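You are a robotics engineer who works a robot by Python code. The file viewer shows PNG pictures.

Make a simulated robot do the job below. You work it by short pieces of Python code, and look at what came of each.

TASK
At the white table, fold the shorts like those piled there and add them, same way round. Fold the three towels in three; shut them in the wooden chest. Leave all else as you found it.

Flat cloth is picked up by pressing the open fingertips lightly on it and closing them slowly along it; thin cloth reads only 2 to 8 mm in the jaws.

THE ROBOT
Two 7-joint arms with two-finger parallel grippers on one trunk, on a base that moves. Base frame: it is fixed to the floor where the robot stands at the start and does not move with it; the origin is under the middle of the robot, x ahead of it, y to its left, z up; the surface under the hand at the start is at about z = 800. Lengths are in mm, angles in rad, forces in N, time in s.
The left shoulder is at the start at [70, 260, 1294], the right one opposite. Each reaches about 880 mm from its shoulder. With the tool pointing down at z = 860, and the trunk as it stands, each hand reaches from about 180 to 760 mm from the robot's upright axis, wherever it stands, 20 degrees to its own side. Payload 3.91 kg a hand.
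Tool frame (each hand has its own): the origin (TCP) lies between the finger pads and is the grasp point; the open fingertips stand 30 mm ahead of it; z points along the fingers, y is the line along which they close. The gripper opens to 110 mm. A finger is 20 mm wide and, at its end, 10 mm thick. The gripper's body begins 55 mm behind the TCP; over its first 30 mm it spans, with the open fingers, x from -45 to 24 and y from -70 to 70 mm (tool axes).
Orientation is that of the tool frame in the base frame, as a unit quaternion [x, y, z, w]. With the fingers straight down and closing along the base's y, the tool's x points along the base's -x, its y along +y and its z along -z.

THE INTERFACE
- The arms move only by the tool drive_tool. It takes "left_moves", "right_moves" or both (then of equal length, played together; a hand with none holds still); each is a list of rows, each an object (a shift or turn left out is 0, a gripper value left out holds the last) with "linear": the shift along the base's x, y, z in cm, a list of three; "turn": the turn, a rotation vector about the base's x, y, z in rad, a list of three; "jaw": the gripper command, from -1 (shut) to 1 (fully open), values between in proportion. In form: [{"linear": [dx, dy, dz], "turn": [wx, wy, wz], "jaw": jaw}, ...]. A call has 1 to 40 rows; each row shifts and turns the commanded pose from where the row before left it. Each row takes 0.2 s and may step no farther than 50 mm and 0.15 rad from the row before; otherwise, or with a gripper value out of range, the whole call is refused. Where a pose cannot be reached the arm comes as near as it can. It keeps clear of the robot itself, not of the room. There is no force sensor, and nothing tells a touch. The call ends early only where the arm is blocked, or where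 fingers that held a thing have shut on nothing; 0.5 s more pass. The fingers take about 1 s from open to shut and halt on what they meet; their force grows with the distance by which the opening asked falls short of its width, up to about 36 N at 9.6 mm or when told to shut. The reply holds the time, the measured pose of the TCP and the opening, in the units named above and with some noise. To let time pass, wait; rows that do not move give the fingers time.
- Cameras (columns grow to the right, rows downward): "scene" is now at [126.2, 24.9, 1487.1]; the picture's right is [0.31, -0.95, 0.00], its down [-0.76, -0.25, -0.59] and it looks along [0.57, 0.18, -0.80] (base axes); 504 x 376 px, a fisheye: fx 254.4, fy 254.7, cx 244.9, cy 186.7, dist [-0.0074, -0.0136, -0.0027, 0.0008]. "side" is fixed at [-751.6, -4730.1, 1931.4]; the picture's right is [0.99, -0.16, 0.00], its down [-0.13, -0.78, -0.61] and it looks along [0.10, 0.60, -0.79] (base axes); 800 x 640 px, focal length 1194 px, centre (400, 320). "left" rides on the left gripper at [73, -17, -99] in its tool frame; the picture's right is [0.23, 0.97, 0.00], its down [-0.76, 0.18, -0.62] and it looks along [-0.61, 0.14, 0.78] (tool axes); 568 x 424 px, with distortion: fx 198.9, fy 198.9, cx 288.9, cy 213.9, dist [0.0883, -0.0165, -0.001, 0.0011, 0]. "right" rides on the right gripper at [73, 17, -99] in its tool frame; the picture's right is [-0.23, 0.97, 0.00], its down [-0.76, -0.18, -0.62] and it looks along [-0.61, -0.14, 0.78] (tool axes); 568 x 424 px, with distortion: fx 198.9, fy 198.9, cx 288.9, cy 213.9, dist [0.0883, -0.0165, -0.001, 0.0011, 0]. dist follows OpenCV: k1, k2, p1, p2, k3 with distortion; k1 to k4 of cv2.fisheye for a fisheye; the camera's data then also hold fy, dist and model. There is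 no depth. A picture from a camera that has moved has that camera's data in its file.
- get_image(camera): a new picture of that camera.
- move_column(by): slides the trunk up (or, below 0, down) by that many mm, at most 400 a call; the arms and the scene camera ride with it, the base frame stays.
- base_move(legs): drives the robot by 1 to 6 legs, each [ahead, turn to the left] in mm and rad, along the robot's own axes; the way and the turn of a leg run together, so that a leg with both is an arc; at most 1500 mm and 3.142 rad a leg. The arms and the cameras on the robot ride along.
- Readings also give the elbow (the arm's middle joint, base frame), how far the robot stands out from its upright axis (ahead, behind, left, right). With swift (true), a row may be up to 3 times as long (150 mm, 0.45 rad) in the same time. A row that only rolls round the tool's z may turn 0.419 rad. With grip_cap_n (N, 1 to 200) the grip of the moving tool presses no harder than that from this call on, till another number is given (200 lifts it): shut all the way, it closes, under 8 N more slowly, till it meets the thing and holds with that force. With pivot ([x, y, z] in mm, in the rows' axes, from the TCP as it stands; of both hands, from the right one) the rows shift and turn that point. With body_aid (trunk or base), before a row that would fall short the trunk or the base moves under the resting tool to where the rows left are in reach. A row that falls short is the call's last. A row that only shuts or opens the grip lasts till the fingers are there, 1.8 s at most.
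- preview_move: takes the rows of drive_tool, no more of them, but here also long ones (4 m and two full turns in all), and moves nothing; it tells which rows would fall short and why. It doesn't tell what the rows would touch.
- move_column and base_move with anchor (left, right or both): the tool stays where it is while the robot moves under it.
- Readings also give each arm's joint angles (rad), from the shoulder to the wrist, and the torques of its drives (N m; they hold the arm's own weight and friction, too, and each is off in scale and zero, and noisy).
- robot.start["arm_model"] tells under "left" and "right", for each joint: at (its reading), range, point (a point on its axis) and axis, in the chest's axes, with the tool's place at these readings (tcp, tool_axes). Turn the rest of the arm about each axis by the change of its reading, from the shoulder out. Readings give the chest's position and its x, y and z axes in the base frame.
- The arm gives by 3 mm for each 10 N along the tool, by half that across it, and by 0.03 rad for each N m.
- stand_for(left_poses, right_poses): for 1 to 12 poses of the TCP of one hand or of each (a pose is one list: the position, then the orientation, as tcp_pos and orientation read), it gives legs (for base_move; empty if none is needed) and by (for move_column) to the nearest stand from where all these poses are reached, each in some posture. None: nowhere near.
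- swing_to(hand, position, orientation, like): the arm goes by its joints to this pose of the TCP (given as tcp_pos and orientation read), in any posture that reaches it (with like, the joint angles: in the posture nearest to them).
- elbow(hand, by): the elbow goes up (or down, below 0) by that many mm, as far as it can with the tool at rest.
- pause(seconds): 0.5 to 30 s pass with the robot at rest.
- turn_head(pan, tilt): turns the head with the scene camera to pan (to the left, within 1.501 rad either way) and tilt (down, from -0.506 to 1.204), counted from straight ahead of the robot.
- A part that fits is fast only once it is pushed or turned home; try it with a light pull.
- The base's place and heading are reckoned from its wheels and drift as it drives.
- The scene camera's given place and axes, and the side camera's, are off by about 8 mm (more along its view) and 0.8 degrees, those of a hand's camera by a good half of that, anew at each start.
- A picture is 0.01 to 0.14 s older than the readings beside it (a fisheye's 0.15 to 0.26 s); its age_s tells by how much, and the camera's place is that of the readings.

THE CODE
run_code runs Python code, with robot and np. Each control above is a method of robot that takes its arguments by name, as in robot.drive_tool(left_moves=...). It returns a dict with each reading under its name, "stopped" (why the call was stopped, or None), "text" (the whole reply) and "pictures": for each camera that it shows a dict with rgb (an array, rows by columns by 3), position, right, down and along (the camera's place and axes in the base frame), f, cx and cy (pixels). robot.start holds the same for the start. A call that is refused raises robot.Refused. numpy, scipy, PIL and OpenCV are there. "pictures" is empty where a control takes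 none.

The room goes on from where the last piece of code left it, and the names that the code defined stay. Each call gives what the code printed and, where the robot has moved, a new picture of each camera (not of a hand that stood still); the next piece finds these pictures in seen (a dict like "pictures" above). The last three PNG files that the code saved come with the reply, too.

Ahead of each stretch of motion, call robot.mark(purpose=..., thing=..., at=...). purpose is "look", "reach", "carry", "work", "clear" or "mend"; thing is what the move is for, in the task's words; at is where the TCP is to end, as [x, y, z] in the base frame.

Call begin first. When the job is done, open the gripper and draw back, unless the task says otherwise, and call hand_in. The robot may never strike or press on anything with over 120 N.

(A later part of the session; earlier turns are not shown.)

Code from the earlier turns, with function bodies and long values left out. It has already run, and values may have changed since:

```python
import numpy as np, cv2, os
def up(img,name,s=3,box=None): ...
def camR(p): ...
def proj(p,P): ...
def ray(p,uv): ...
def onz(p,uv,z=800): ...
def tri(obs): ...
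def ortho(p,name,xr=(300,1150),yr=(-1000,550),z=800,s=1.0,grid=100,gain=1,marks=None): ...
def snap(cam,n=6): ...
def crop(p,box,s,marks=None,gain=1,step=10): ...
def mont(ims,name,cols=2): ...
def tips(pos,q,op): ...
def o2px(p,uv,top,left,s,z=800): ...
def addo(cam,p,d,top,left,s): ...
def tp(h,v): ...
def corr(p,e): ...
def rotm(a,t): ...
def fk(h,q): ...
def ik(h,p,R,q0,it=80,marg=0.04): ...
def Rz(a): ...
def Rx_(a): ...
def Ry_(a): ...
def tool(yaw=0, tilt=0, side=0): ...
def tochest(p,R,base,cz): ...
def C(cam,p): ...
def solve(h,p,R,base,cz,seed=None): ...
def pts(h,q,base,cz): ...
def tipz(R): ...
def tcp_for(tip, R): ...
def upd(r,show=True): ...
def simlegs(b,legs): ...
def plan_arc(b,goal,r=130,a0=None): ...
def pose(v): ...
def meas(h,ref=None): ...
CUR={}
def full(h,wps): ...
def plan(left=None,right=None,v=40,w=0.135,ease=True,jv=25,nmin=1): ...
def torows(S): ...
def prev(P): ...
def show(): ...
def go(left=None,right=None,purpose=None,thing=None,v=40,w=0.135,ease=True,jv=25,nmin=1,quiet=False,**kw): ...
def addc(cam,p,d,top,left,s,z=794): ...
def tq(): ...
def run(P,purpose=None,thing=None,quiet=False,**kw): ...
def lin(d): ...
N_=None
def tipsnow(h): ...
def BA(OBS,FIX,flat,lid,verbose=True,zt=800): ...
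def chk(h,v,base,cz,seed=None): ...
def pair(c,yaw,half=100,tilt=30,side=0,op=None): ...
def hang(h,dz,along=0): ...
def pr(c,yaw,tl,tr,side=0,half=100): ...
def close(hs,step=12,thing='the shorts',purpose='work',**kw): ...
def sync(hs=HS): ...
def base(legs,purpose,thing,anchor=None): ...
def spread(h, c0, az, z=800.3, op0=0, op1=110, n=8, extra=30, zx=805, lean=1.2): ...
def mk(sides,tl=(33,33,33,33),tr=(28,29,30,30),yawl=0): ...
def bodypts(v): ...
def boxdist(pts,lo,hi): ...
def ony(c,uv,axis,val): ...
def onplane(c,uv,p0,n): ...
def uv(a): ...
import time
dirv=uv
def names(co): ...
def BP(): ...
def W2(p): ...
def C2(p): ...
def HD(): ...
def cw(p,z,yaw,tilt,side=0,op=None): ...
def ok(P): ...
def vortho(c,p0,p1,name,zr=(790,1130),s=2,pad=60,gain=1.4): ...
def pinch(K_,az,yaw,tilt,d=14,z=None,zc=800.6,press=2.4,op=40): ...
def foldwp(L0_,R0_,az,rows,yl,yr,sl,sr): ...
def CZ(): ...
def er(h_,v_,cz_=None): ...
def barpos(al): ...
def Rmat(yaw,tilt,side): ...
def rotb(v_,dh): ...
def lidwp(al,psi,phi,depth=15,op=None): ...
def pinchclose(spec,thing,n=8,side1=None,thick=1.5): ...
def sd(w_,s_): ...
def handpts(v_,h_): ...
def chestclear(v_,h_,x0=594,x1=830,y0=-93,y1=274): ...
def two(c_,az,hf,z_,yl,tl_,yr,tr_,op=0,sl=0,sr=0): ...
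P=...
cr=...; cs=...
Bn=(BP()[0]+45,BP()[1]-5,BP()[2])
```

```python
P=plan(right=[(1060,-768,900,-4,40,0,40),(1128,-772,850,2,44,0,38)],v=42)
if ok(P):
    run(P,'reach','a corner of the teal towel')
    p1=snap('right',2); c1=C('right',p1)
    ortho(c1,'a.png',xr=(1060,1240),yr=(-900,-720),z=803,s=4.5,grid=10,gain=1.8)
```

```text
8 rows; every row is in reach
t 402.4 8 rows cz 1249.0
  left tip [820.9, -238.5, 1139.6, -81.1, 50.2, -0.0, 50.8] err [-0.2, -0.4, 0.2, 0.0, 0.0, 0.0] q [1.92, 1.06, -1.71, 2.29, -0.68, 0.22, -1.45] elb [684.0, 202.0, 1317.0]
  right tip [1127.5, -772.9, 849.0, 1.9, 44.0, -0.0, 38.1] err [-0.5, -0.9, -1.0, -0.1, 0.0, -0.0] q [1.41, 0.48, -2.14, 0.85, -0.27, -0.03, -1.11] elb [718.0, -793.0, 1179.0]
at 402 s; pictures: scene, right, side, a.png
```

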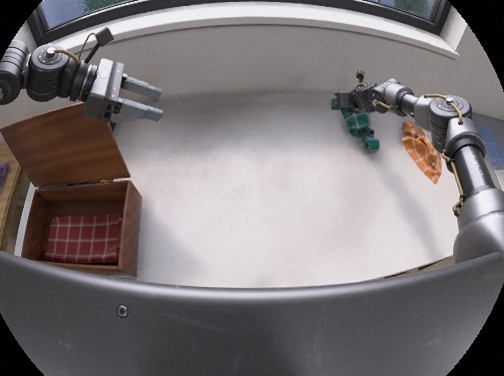

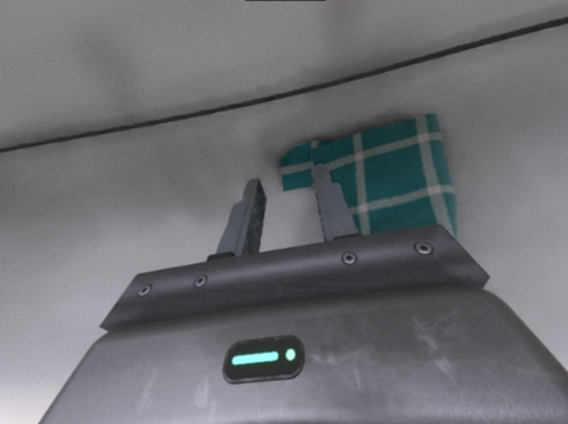

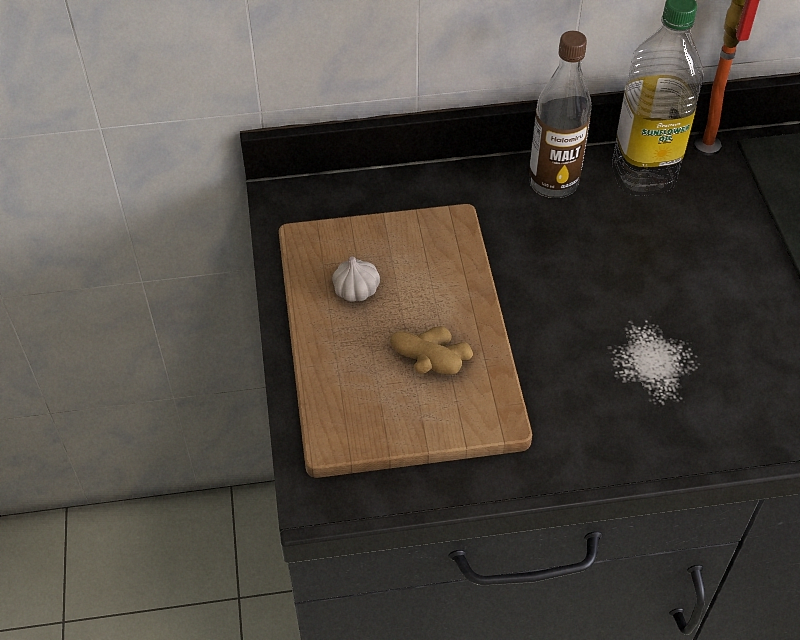

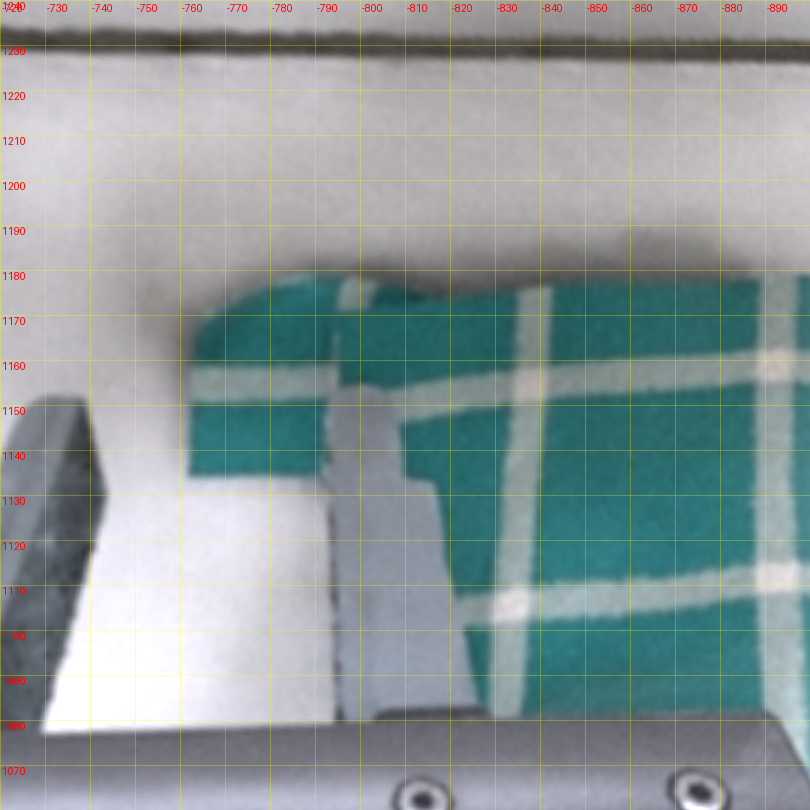

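```python
K_,e_=tri([(cr,(221,37)),(c1,(283.5,191))]); print(K_,e_)
P=plan(right=[(1150,-772,800.6+7.1-2.6,4,45,0,36)],v=16)
if abs(K_[2]-802)<7 and ok(P):
    run(P,'reach','a corner of the teal towel')
    p2=snap('right',1); crop(p2,(220,110,380,250),5,gain=1.8).save('a.png')
```

```text
[1135.53980901 -762.22009584  794.06043121] [1.2, 1.2]
at 402 s; pictures: none, as the robot has not moved
```

```python
if ok(P):
    run(P,'reach','a corner of the teal towel')
    p2=snap('right',1); crop(p2,(220,110,380,250),5,gain=1.8).save('a.png')
```

```text
5 rows; every row is in reach
t 403.8 5 rows cz 1249.2
  left tip [819.2, -237.2, 1140.1, -81.1, 50.2, -0.0, 50.8] err [-1.9, 0.9, 0.7, 0.0, 0.0, 0.0] q [1.92, 1.06, -1.71, 2.29, -0.68, 0.22, -1.45] elb [684.0, 202.0, 1317.0]
  right tip [1150.4, -773.5, 809.9, 3.9, 45.2, -0.2, 35.0] err [0.4, -1.5, 4.8, -0.1, 0.2, -0.2] q [1.22, 0.26, -2.15, 0.28, -0.17, 0.27, -1.15] elb [729.0, -716.0, 1107.0]
at 404 s; pictures: scene, right, side, a.png
```

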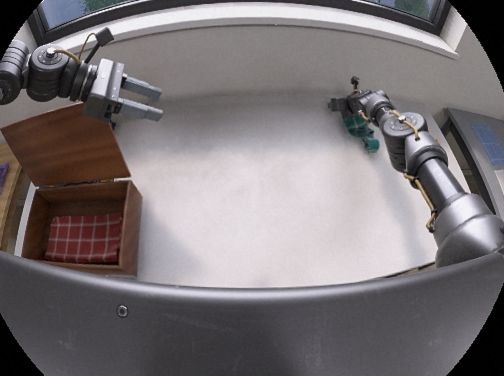

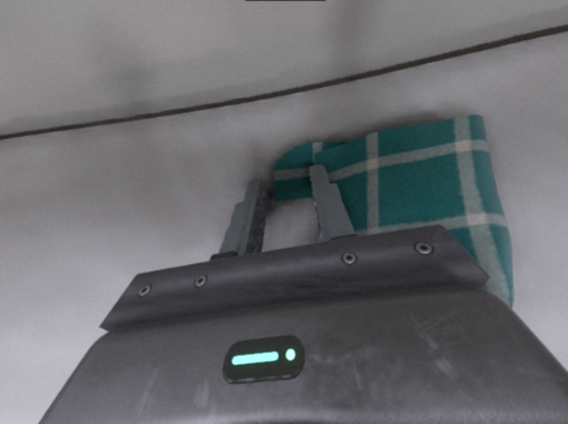

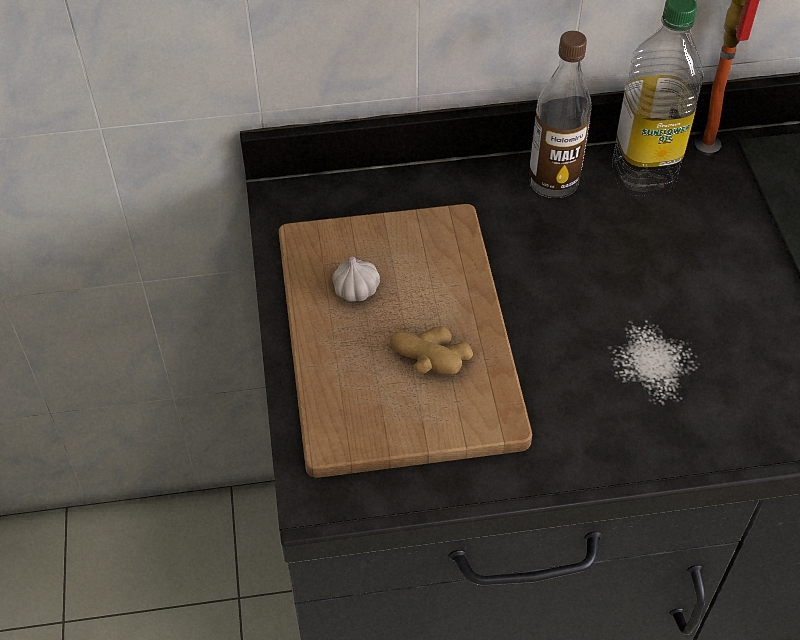

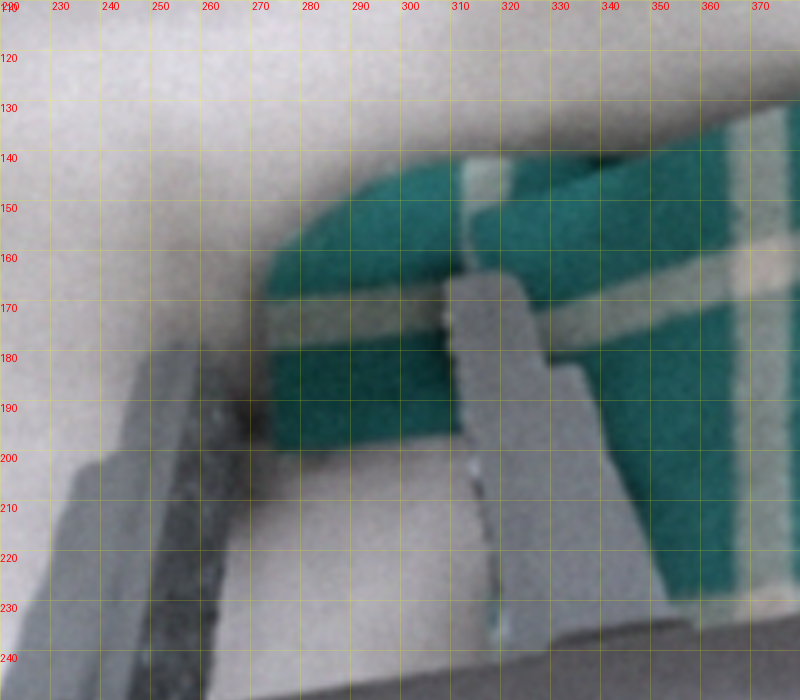

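```python
v0=CUR['right'].copy(); S_=[]; cl_=dirv(v0[3]-90)
for i_,(op,sd_) in enumerate([(36,-3.5),(31,-4),(26,-4.5),(21,-5),(16,-6),(12,-7),(0,-8),(0,-8),(0,-8)]):
    v_=v0.copy(); v_[:2]+=cl_*(36-max(op,3))/2*0.9; v_[2]+=1; v_[5]=sd_; v_[6]=op; S_.append(v_)
run(lin({'right':S_}),'work','the teal towel')
go(right=[(1120,-745,885,4,42,0,0)],purpose='work',thing='the teal towel',v=28)
```

```text
t 405.9 9 rows cz 1249.0
  left tip [820.2, -237.8, 1139.8, -81.3, 50.3, -0.0, 50.8] err [-1.0, 0.3, 0.4, -0.2, 0.1, -0.0] q [1.92, 1.06, -1.71, 2.29, -0.68, 0.22, -1.45] elb [684.0, 202.0, 1317.0]
  right tip [1151.6, -787.1, 808.9, 4.1, 45.3, -8.2, 2.1] err [0.5, -0.3, 2.8, 0.1, 0.3, -0.2] q [1.25, 0.28, -2.19, 0.37, -0.2, 0.13, -1.21] elb [730.0, -723.0, 1115.0]
t 407.3 5 rows cz 1249.0
  left tip [821.1, -238.6, 1139.5, -81.1, 50.2, -0.0, 50.8] err [0.0, -0.5, 0.1, 0.0, 0.0, 0.0] q [1.92, 1.06, -1.71, 2.29, -0.68, 0.22, -1.45] elb [684.0, 202.0, 1317.0]
  right tip [1119.7, -745.8, 884.7, 4.0, 42.2, 0.2, 2.1] err [-0.3, -0.8, -0.3, 0.0, 0.2, 0.2] q [1.5, 0.52, -2.1, 1.01, -0.38, -0.08, -1.12] elb [716.0, -805.0, 1211.0]
at 407 s; pictures: scene, right, side
```

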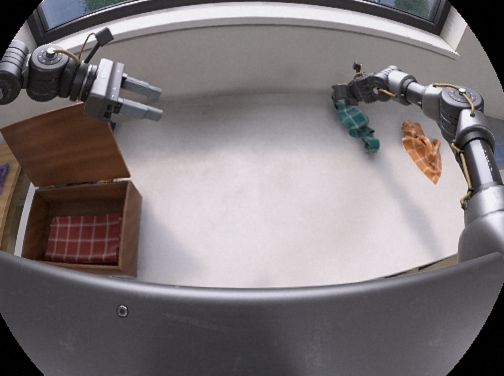

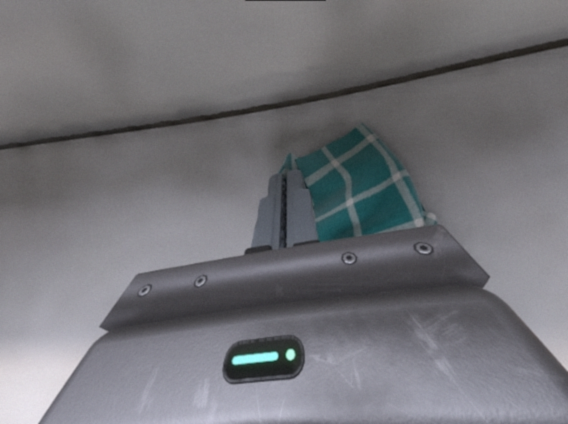

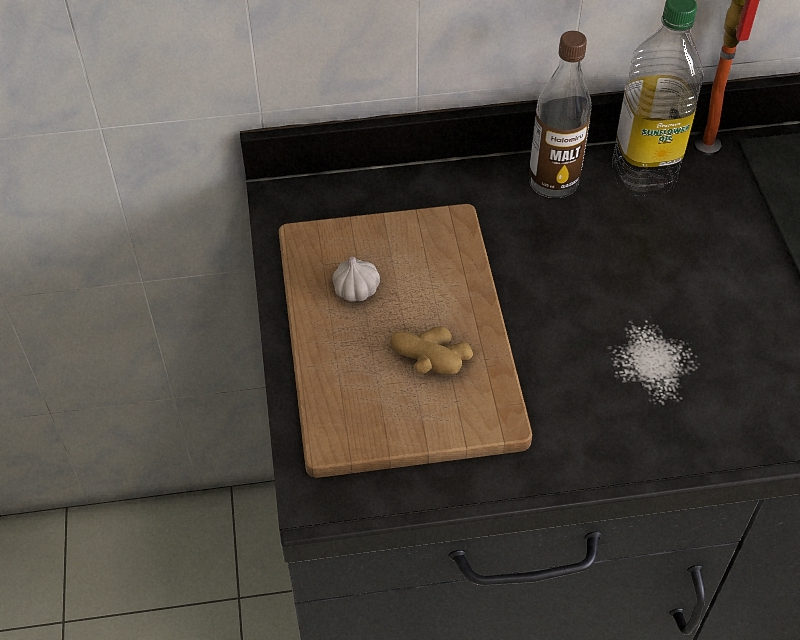

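```python
print([(yw,sd_,er('right',cw((520,-130),1335,yw,0,sd_))) for yw in (-90,-70) for sd_ in (30,45,60)])
P=plan(right=[(1040,-700,1030,-25,32,12,0),(940,-600,1210,-65,14,34,0),cw((520,-130),1335,-90,0,50,0)],v=42,w=0.13)
if ok(P):
    run(P,'work','the teal towel')
    robot.mark(purpose='look',thing='the teal towel',at=[float(x_) for x_ in CUR['right'][:3]])
    upd(robot.turn_head(pan=-0.1,tilt=0.65),False)
```

```text
[(-90, 30, 0), (-90, 45, 0), (-90, 60, 0), (-70, 30, 0), (-70, 45, 0), (-70, 60, 0)]
16 rows; every row is in reach
t 411.0 16 rows cz 1248.0
  left tip [820.8, -238.5, 1139.6, -81.1, 50.2, -0.0, 50.8] err [-0.3, -0.4, 0.2, 0.0, 0.0, 0.0] q [1.92, 1.06, -1.71, 2.28, -0.69, 0.22, -1.44] elb [684.0, 202.0, 1317.0]
  right tip [854.2, -526.2, 1334.7, -95.9, 0.2, 50.2, 2.1] err [-0.9, -0.8, -0.3, 0.0, 0.2, 0.2] q [2.66, 0.34, -1.85, 2.14, -1.29, 0.07, 1.78] elb [560.0, -723.0, 1570.0]
at 412 s; pictures: scene, right, side
```

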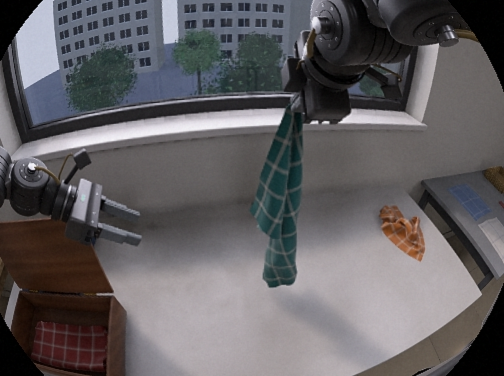

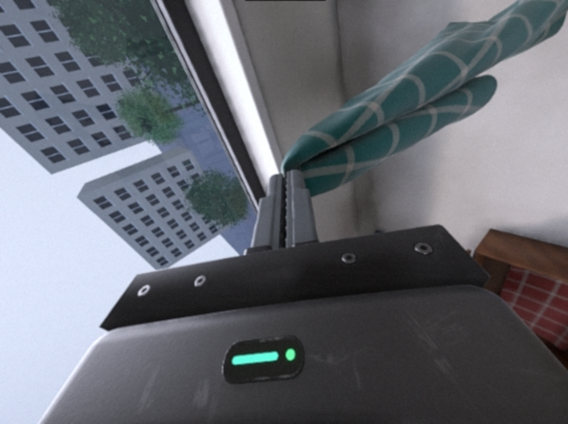

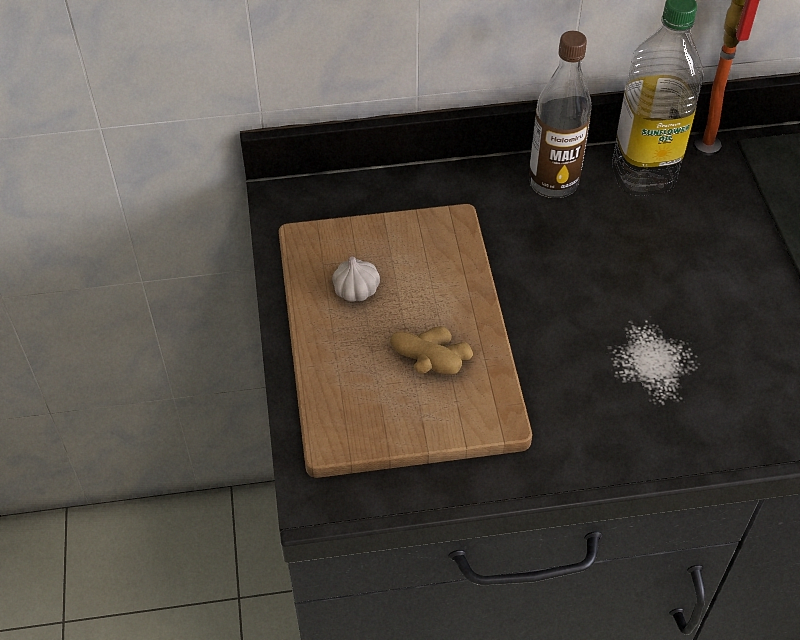

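```python
P=plan(left=[(850,-335,1085,-90,80,0,44)],v=35)
if ok(P):
    run(P,'reach','the second corner of the teal towel')
    time.sleep(1.5)
    ps=snap('scene',1); pl=snap('left',1); prr=snap('right',1); cs=C('scene',ps); cl=C('left',pl); cr=C('right',prr)
    crop(ps,(220,90,330,300),5,gain=1.7).save('a.png')
    crop(pl,(200,0,400,240),4,gain=1.7).save('b.png')
    crop(prr,(270,0,568,210),3,gain=1.6).save('c.png')
```

```text
6 rows; every row is in reach
t 417.0 6 rows cz 1248.4
  left tip [847.8, -336.8, 1086.5, -90.3, 80.2, 0.4, 43.8] err [-2.2, -1.8, 1.5, -0.3, 0.2, 0.4] q [1.39, 0.9, -1.72, 2.03, -0.05, 0.3, -1.87] elb [732.0, 159.0, 1197.0]
  right tip [852.7, -527.1, 1335.0, -95.9, 0.2, 50.2, 2.1] err [-2.4, -1.7, -0.0, 0.0, 0.2, 0.2] q [2.66, 0.34, -1.85, 2.14, -1.29, 0.06, 1.78] elb [560.0, -723.0, 1570.0]
at 419 s; pictures: scene, left, side, a.png, b.png, c.png
```

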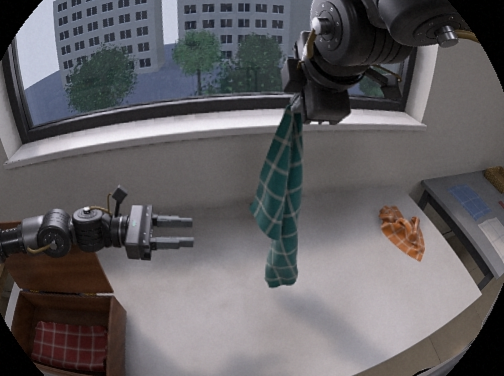

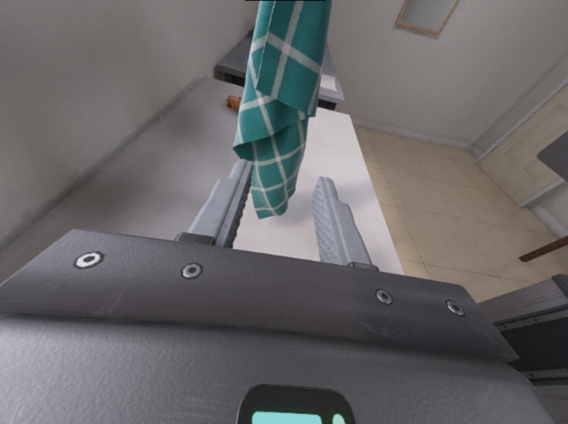

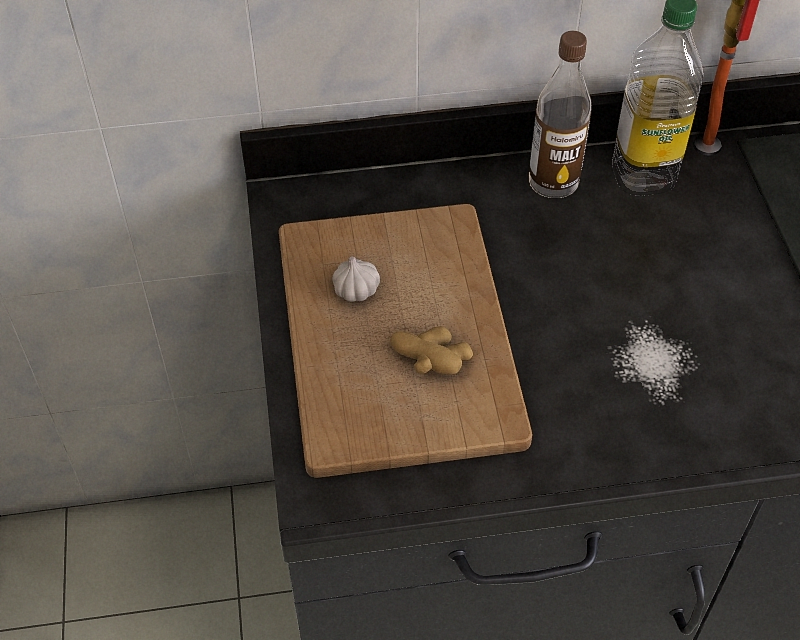

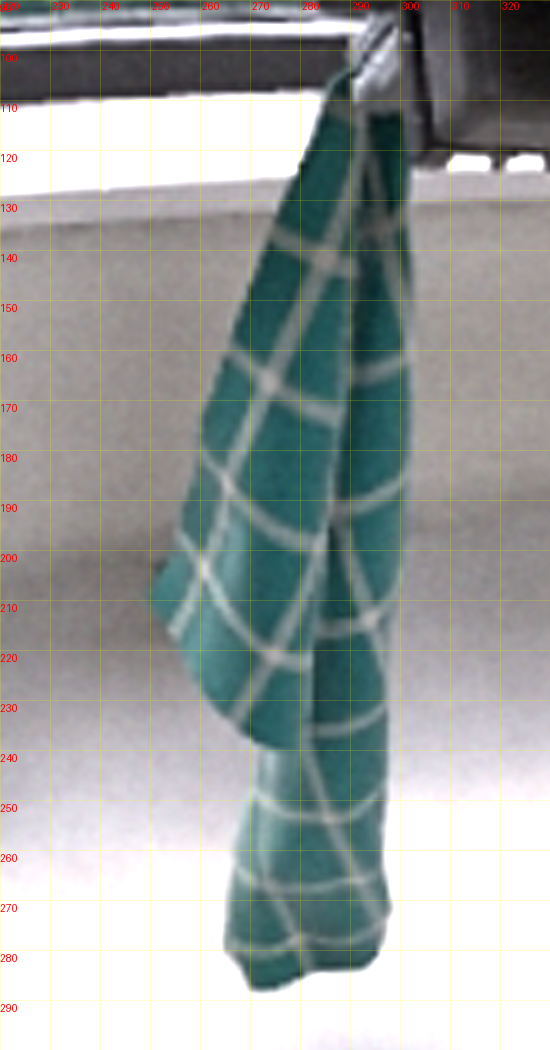

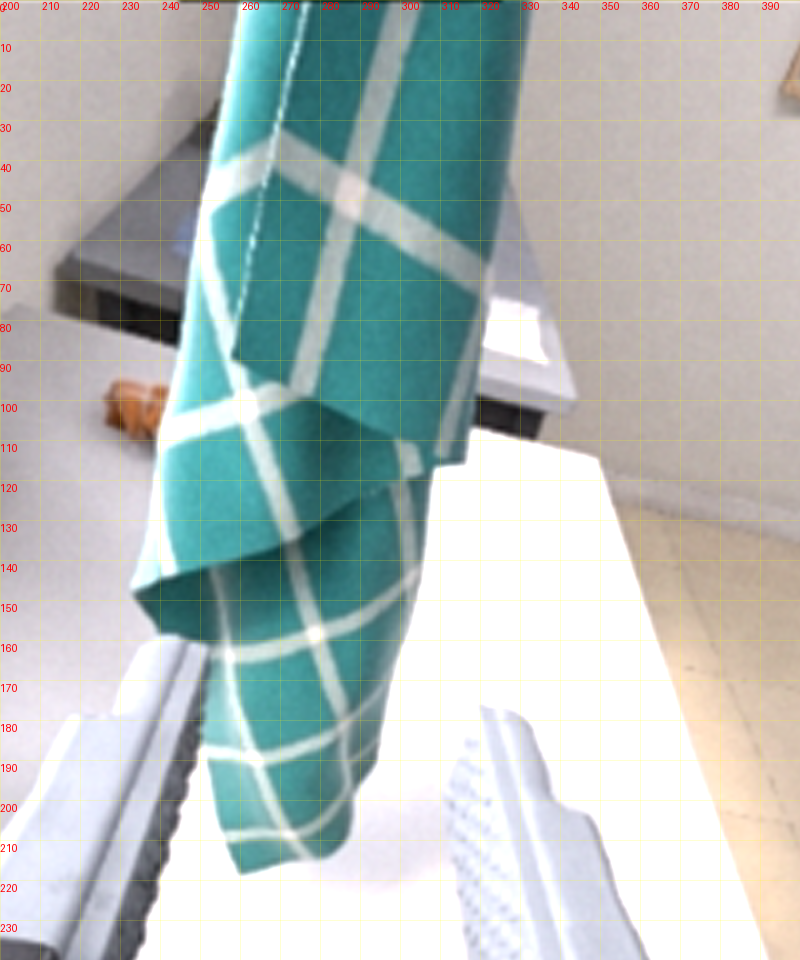

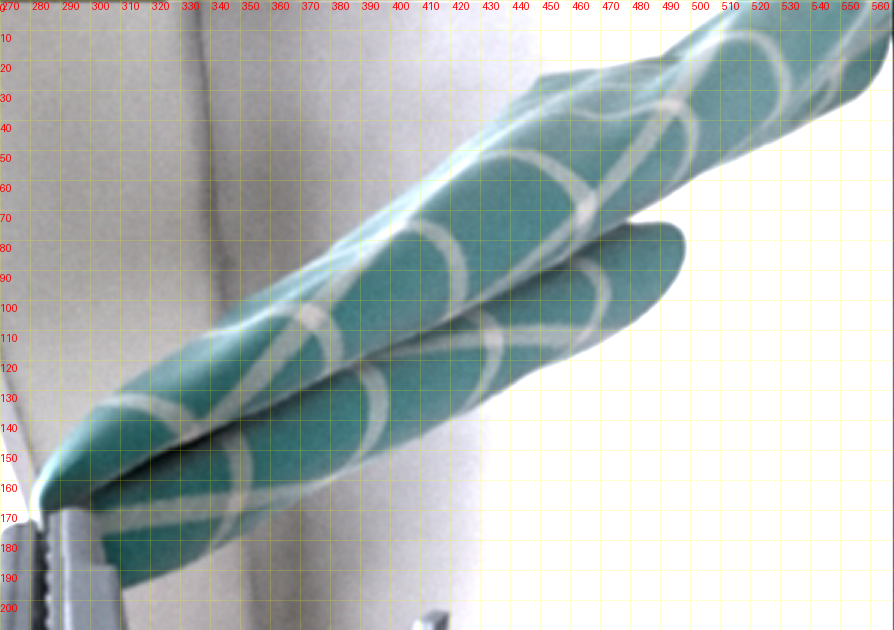

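```python
for a__,b__ in [((258,89),(249,210)),((258,89),(252,204)),((275,98),(250,211)),((311,114),(255,217)),((321,69),(261,204)),((287,48),(256,197)),((233,147),(249,210))]:
    K_,e_=tri([(cl,a__),(cs,b__)]); print(a__,b__,np.round(K_),e_)
# epipolar lines of the left-camera points in the scene picture
mk_=[]
for u_ in [(258,89),(275,98),(287,48),(233,147)]:
    o_0=np.array(cl['position']); d_=ray(cl,u_)[0]
    print(u_,[(int(t_),np.round(proj(cs,(o_0+t_*d_)[None])[0]).tolist()) for t_ in (260,280,300,320,340,360)])
```

```text
(258, 89) (249, 210) [ 881. -462. 1096.] [1.1, 1.1]
(258, 89) (252, 204) [ 886. -470. 1099.] [5.6, 5.6]
(275, 98) (250, 211) [ 867. -461. 1098.] [5.2, 5.2]
(311, 114) (255, 217) [ 833. -460. 1100.] [15.1, 15.1]
(321, 69) (261, 204) [ 832. -473. 1134.] [13.5, 13.5]
(287, 48) (256, 197) [ 863. -472. 1136.] [6.0, 6.0]
(233, 147) (249, 210) [ 917. -468. 1038.] [16.8, 16.8]
(258, 89) [(260, [254.0, 209.0]), (280, [262.0, 210.0]), (300, [270.0, 210.0]), (320, [278.0, 210.0]), (340, [285.0, 211.0]), (360, [292.0, 211.0])]
(275, 98) [(260, [256.0, 217.0]), (280, [265.0, 217.0]), (300, [273.0, 218.0]), (320, [280.0, 219.0]), (340, [288.0, 220.0]), (360, [295.0, 220.0])]
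(287, 48) [(260, [263.0, 203.0]), (280, [272.0, 203.0]), (300, [281.0, 203.0]), (320, [290.0, 203.0]), (340, [298.0, 203.0]), (360, [306.0, 203.0])]
(233, 147) [(260, [239.0, 223.0]), (280, [246.0, 224.0]), (300, [252.0, 225.0]), (320, [258.0, 226.0]), (340, [264.0, 227.0]), (360, [270.0, 227.0])]
at 419 s; pictures: none, as the robot has not moved
```

```python
P=plan(left=[(836,-385,1112,-95,80,0,36)],right=[(880,-526,1335,-31,0,50,0)],v=20,w=0.08)
if ok(P):
    run(P,'reach','the second corner of the teal towel')
    time.sleep(2)
    ps=snap('scene',1); pl=snap('left',1); cs=C('scene',ps); cl=C('left',pl)
    crop(ps,(200,90,330,300),5,gain=1.7).save('a.png')
    crop(pl,(180,0,380,240),4,gain=1.7).save('b.png')
```

```text
16 rows; every row is in reach
t 423.4 16 rows cz 1248.3
  left tip [836.2, -384.9, 1111.7, -94.8, 80.0, -0.0, 35.7] err [0.2, 0.1, -0.3, 0.2, -0.0, -0.0] q [1.44, 0.78, -1.68, 2.01, -0.09, 0.28, -1.81] elb [762.0, 123.0, 1206.0]
  right tip [879.7, -527.1, 1334.7, -31.1, -0.2, 50.1, 2.1] err [-0.3, -1.1, -0.3, -0.1, -0.2, 0.1] q [2.34, 0.78, -1.78, 1.84, -0.76, 0.52, 0.38] elb [579.0, -873.0, 1446.0]
at 424 s; pictures: scene, right, left, side, a.png, b.png
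```

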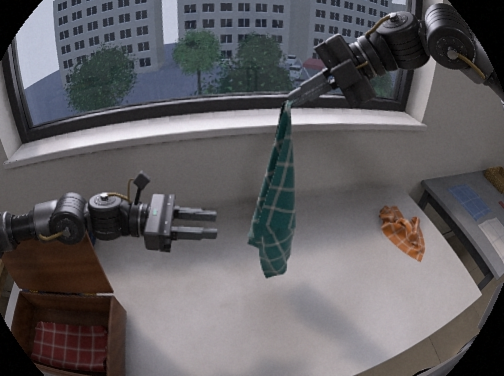

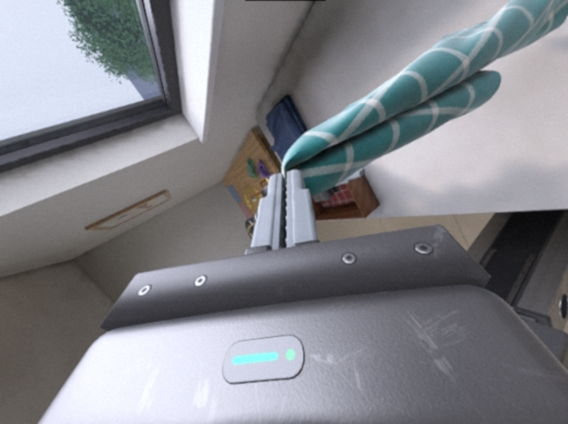

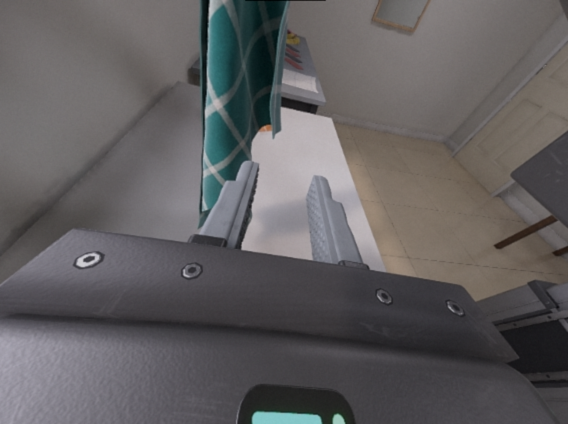

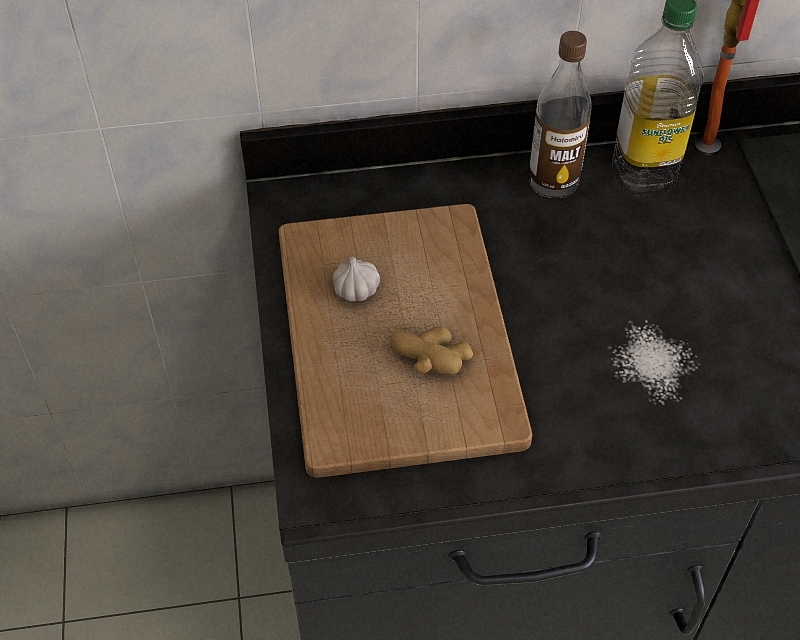

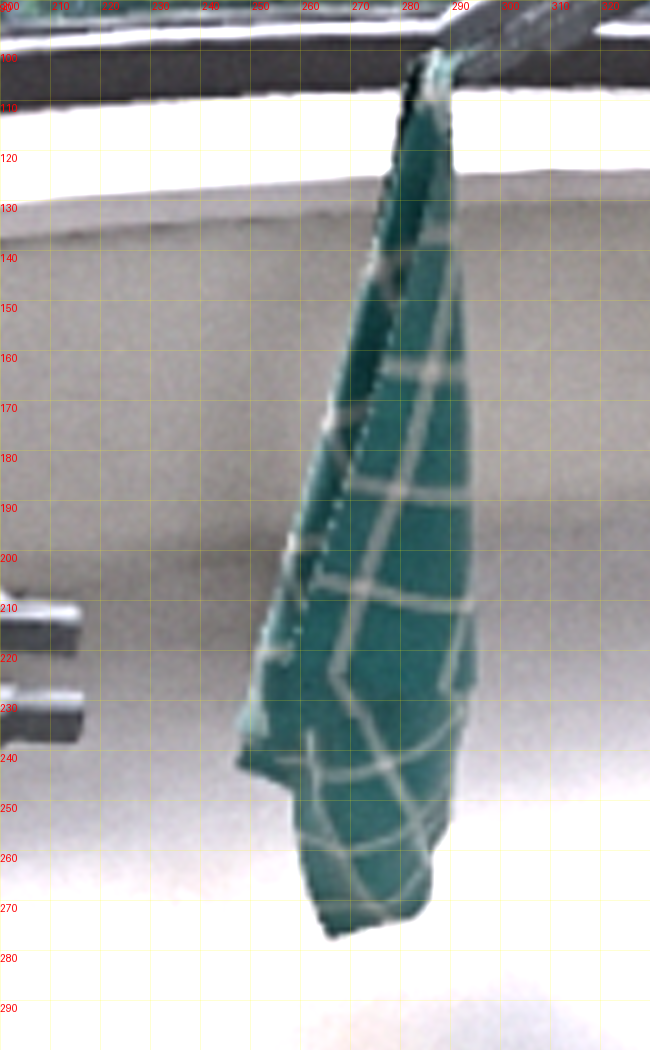

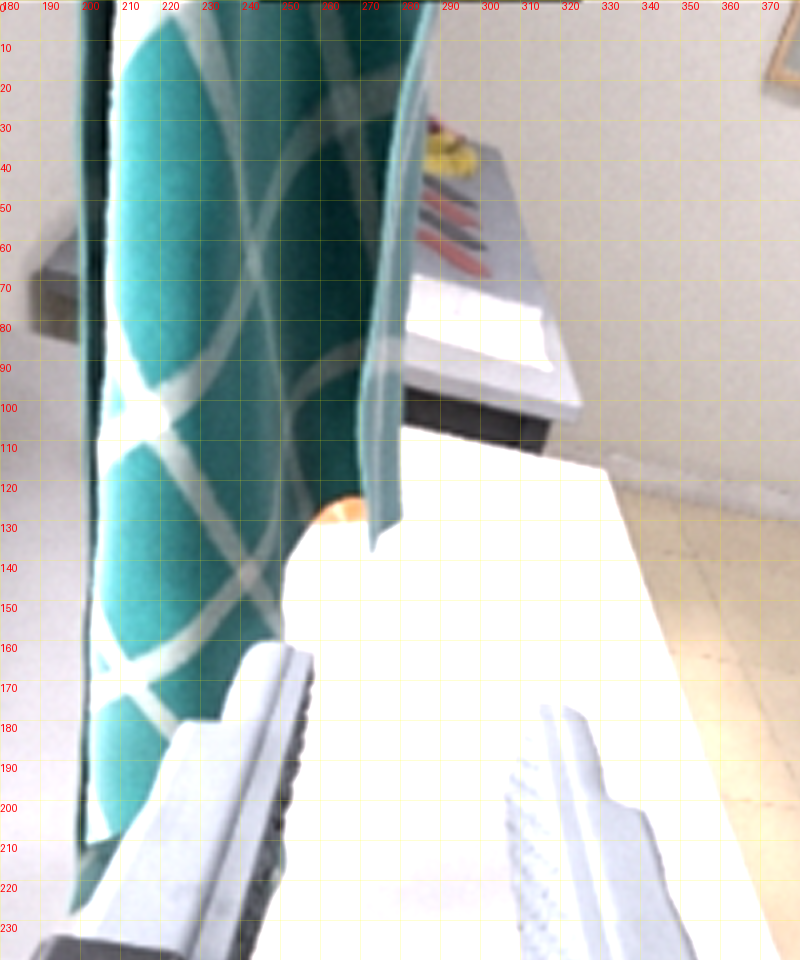

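```python
K_,e_=tri([(cl,(273,138)),(cs,(257,222))]); print(K_,e_)
K2,e2=tri([(cl,(280,130)),(cs,(267,224.5))]); print(K2,e2)
n_=np.array([*dirv(-5),0])
for u_ in [(257,222),(262,205),(269,186),(267,224.5)]: print(u_,np.round(onplane(cs,u_,K_,n_)))
```

```text
[ 840.88842914 -469.12892384 1097.01997867] [0.2, 0.2]
[ 832.65837925 -488.44925851 1095.81911359] [1.0, 1.0]
(257, 222) [ 841. -469. 1097.]
(262, 205) [ 840. -477. 1143.]
(269, 186) [ 839. -487. 1188.]
(267, 224.5) [ 839. -491. 1087.]
at 424 s; pictures: none, as the robot has not moved
```

```python
go(left=[(843,-445,1117,-100,80,0,30),(835.5,-497,1112,-100,80,0,26)],purpose='reach',thing='the second corner of the teal towel',v=25)
pl=snap('left',1); crop(pl,(200,60,400,260),4,gain=1.5).save('a.png')
go(left=[(N_,N_,N_,N_,N_,N_,0)],purpose='work',thing='the teal towel',jv=110)
print(np.linalg.norm(CUR['left'][:3]-CUR['right'][:3]))
```

```text
t 425.8 6 rows cz 1249.1
  left tip [834.6, -497.4, 1111.7, -100.0, 80.1, 0.2, 25.9] err [-0.9, -0.4, -0.3, -0.0, 0.1, 0.2] q [1.44, 0.47, -1.67, 1.81, -0.1, 0.26, -1.78] elb [811.0, 17.0, 1200.0]
  right tip [879.3, -527.0, 1335.1, -31.1, 0.1, 50.1, 2.1] err [-0.7, -1.0, 0.1, -0.1, 0.1, 0.1] q [2.34, 0.78, -1.78, 1.84, -0.76, 0.52, 0.38] elb [579.0, -873.0, 1447.0]
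t 426.7 1 rows cz 1249.1
  left tip [835.5, -497.6, 1111.1, -100.0, 80.0, 0.1, 1.8] err [-0.0, -0.6, -0.9, 0.0, 0.0, 0.1] q [1.44, 0.47, -1.67, 1.81, -0.1, 0.26, -1.78] elb [811.0, 16.0, 1200.0]
  right tip [879.8, -527.4, 1334.7, -31.2, -0.1, 50.1, 2.1] err [-0.2, -1.4, -0.3, -0.2, -0.1, 0.1] q [2.34, 0.78, -1.78, 1.84, -0.76, 0.52, 0.38] elb [579.0, -873.0, 1447.0]
229.23841301143227
at 427 s; pictures: scene, left, side, a.png
```

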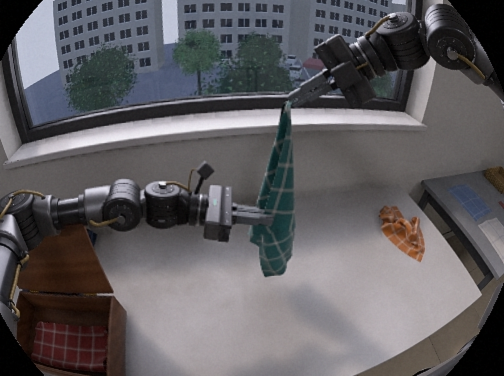

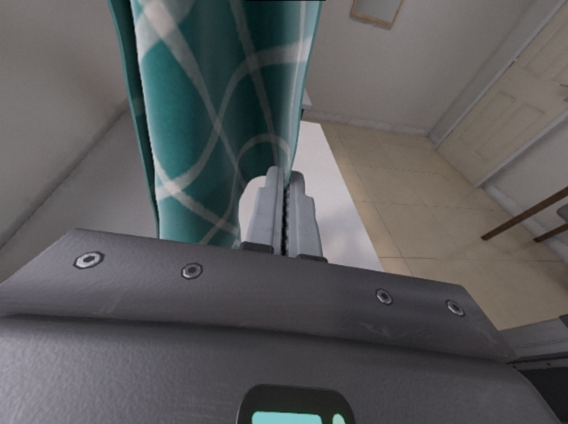

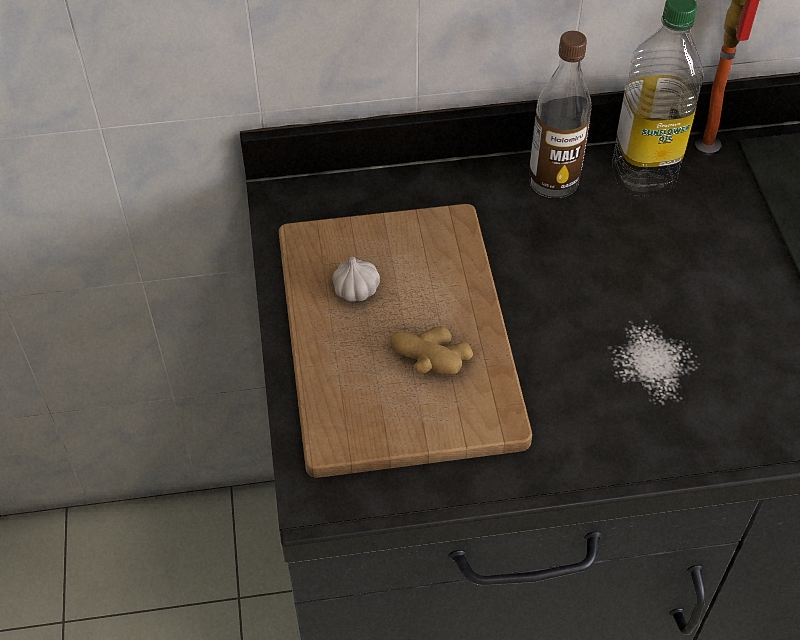

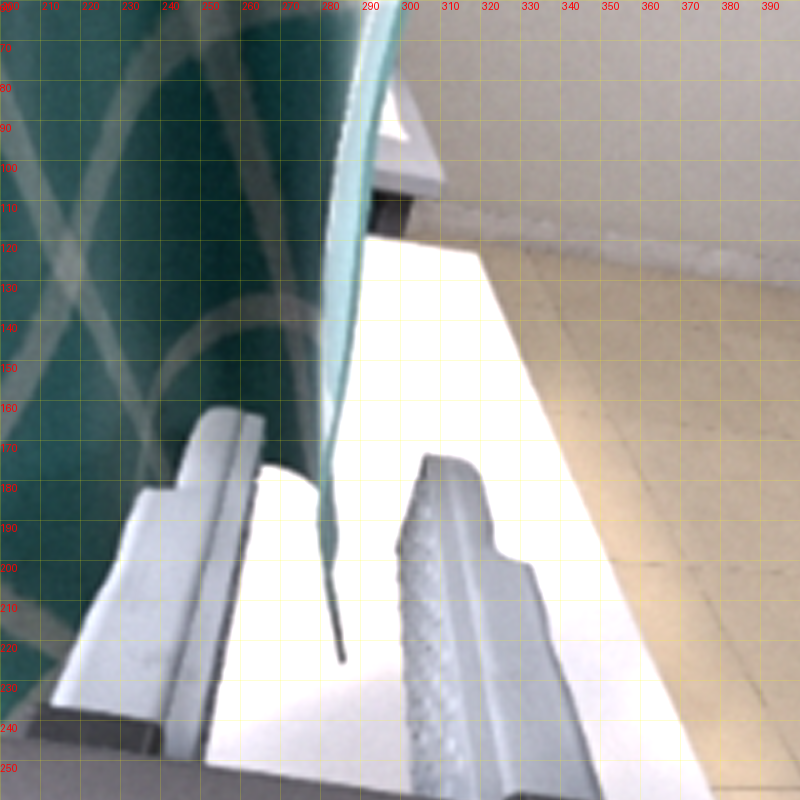

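```python
r0=np.array([*C2(CUR['right']),CUR['right'][2]]); l0=np.array([*C2(CUR['left']),CUR['left'][2]])
r1=np.array([600,-150,1290.]); d1=np.array([0,1.,0]); d0=(l0-r0)/np.linalg.norm(l0-r0); om=np.arccos(d0@d1)
wl=[];wr=[]
for s_,tl_,sl in [(0.25,66,4),(0.5,50,14),(0.75,32,28),(1.0,14,42)]:
    d_=(np.sin((1-s_)*om)*d0+np.sin(s_*om)*d1)/np.sin(om); rp=r0+(r1-r0)*s_; lp=rp+d_*226
    wl.append(cw(lp,lp[2],-94+4*s_,tl_,sl,0)); wr.append(cw(rp,rp[2],-25-65*s_,-32*s_,50-6*s_,0))
P=plan(left=wl,right=wr,v=32,w=0.12)
if ok(P):
    run(P,'work','the teal towel')
    base([[-105,0]],'carry','the teal towel'); show()
    ps=snap('scene',1); cs=C('scene',ps)
    vortho(cs,CUR['left'],CUR['right'],'a.png',zr=(830,1330),s=1.8,pad=80,gain=1.7)
```

```text
14 rows; every row is in reach
t 430.8 14 rows cz 1248.4
  left tip [955.0, -330.1, 1289.0, -96.0, 14.2, 41.6, 1.8] err [-1.0, -1.3, -1.0, -0.1, 0.2, -0.4] q [2.41, 0.36, -1.88, 1.85, -1.04, 0.05, -1.66] elb [709.0, -11.0, 1514.0]
  right tip [932.4, -554.7, 1289.5, -95.7, -31.7, 43.9, 2.1] err [-0.2, -1.1, -0.5, 0.2, 0.3, -0.1] q [2.26, 0.78, -1.78, 1.94, -0.84, 0.09, 1.14] elb [596.0, -872.0, 1430.0]
t 432.7 base [249.0, -330.8, -0.101] stopped None []
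  left tip [850.9, -319.1, 1288.3, -96.1, 14.1, 41.5, 1.8] err [0.0, 0.0, 0.0, 0.0, 0.0, 0.0] q [2.41, 0.36, -1.88, 1.84, -1.04, 0.05, -1.66] elb [603.0, -0.0, 1514.0]
  right tip [828.6, -543.8, 1288.0, -96.1, -32.3, 43.9, 2.1] err [0.0, 0.0, 0.0, 0.0, 0.0, 0.0] q [2.26, 0.78, -1.78, 1.94, -0.83, 0.09, 1.14] elb [490.0, -863.0, 1428.0]
at 433 s; pictures: scene, right, left, side, a.png
```

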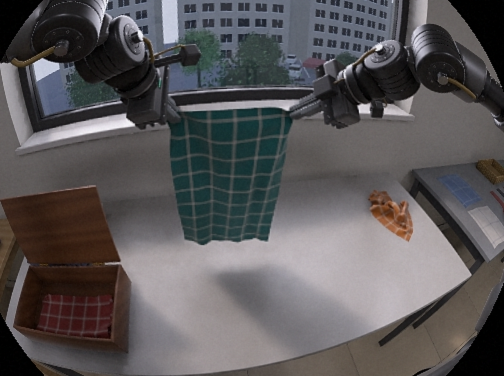

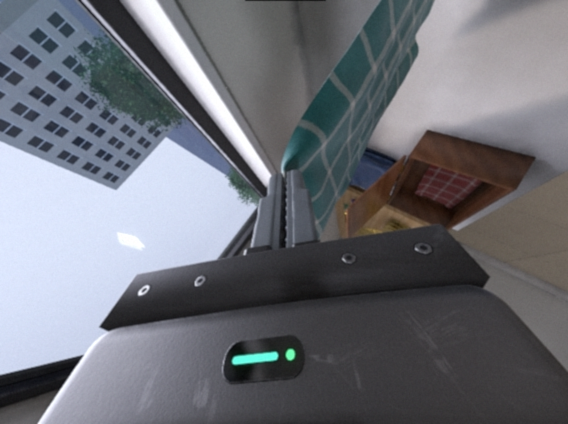

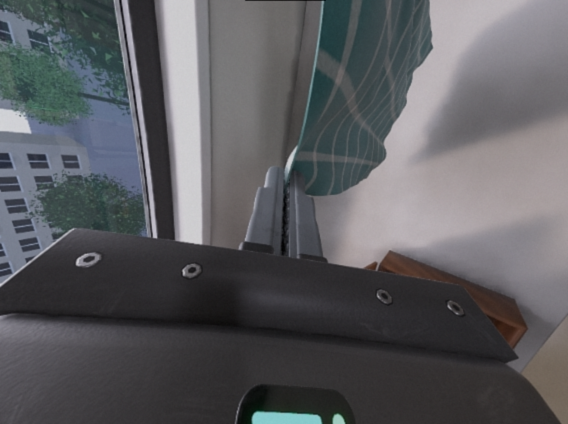

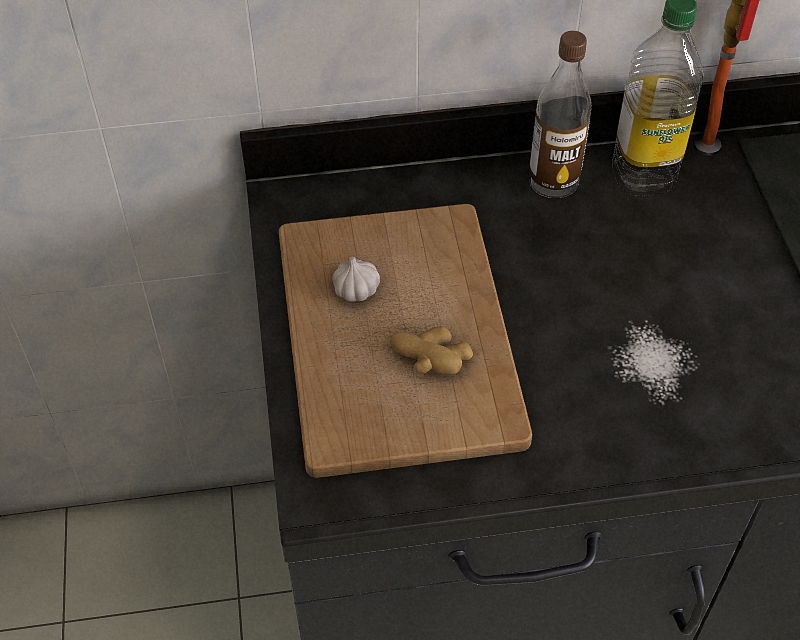

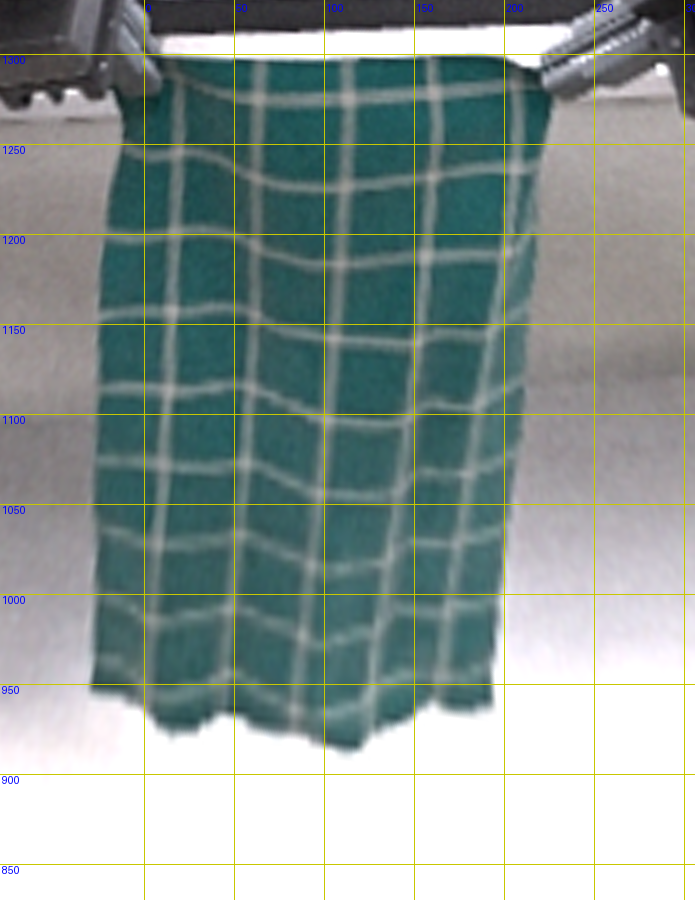

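```python
wl=[];wr=[]
for x_,z_,sd_ in [(690,1282,44),(752,1252,46),(712,1195,44),(612,1092,36),(512,992,20),(418,908,2)]:
    wl.append(cw((x_,77),z_,-90,16,sd_,0)); wr.append(cw((x_,-151),z_,-90,-32,sd_,0))
P=plan(left=wl,right=wr,v=28)
if ok(P):
    run(P,'carry','the teal towel')
    ps=snap('scene',1); cs=C('scene',ps)
    ortho(cs,'a.png',xr=(600,1080),yr=(-680,-200),z=801,s=1.8,grid=50,gain=1.3)
```

```text
25 rows; every row is in reach
t 442.0 25 rows cz 1252.1
  left tip [670.7, -295.9, 908.9, -95.5, 15.8, 2.4, 1.8] err [-1.9, 0.5, 0.9, 0.3, -0.2, 0.4] q [1.76, 0.35, -2.09, 2.15, -0.82, -0.18, -1.44] elb [714.0, -13.0, 1305.0]
  right tip [647.7, -521.9, 909.9, -95.9, -32.1, 1.9, 2.1] err [-1.9, 1.2, 1.9, -0.2, -0.1, -0.1] q [1.62, 0.81, -2.04, 2.18, -0.64, -0.08, 1.23] elb [543.0, -878.0, 1253.0]
at 442 s; pictures: scene, right, left, side, a.png
```

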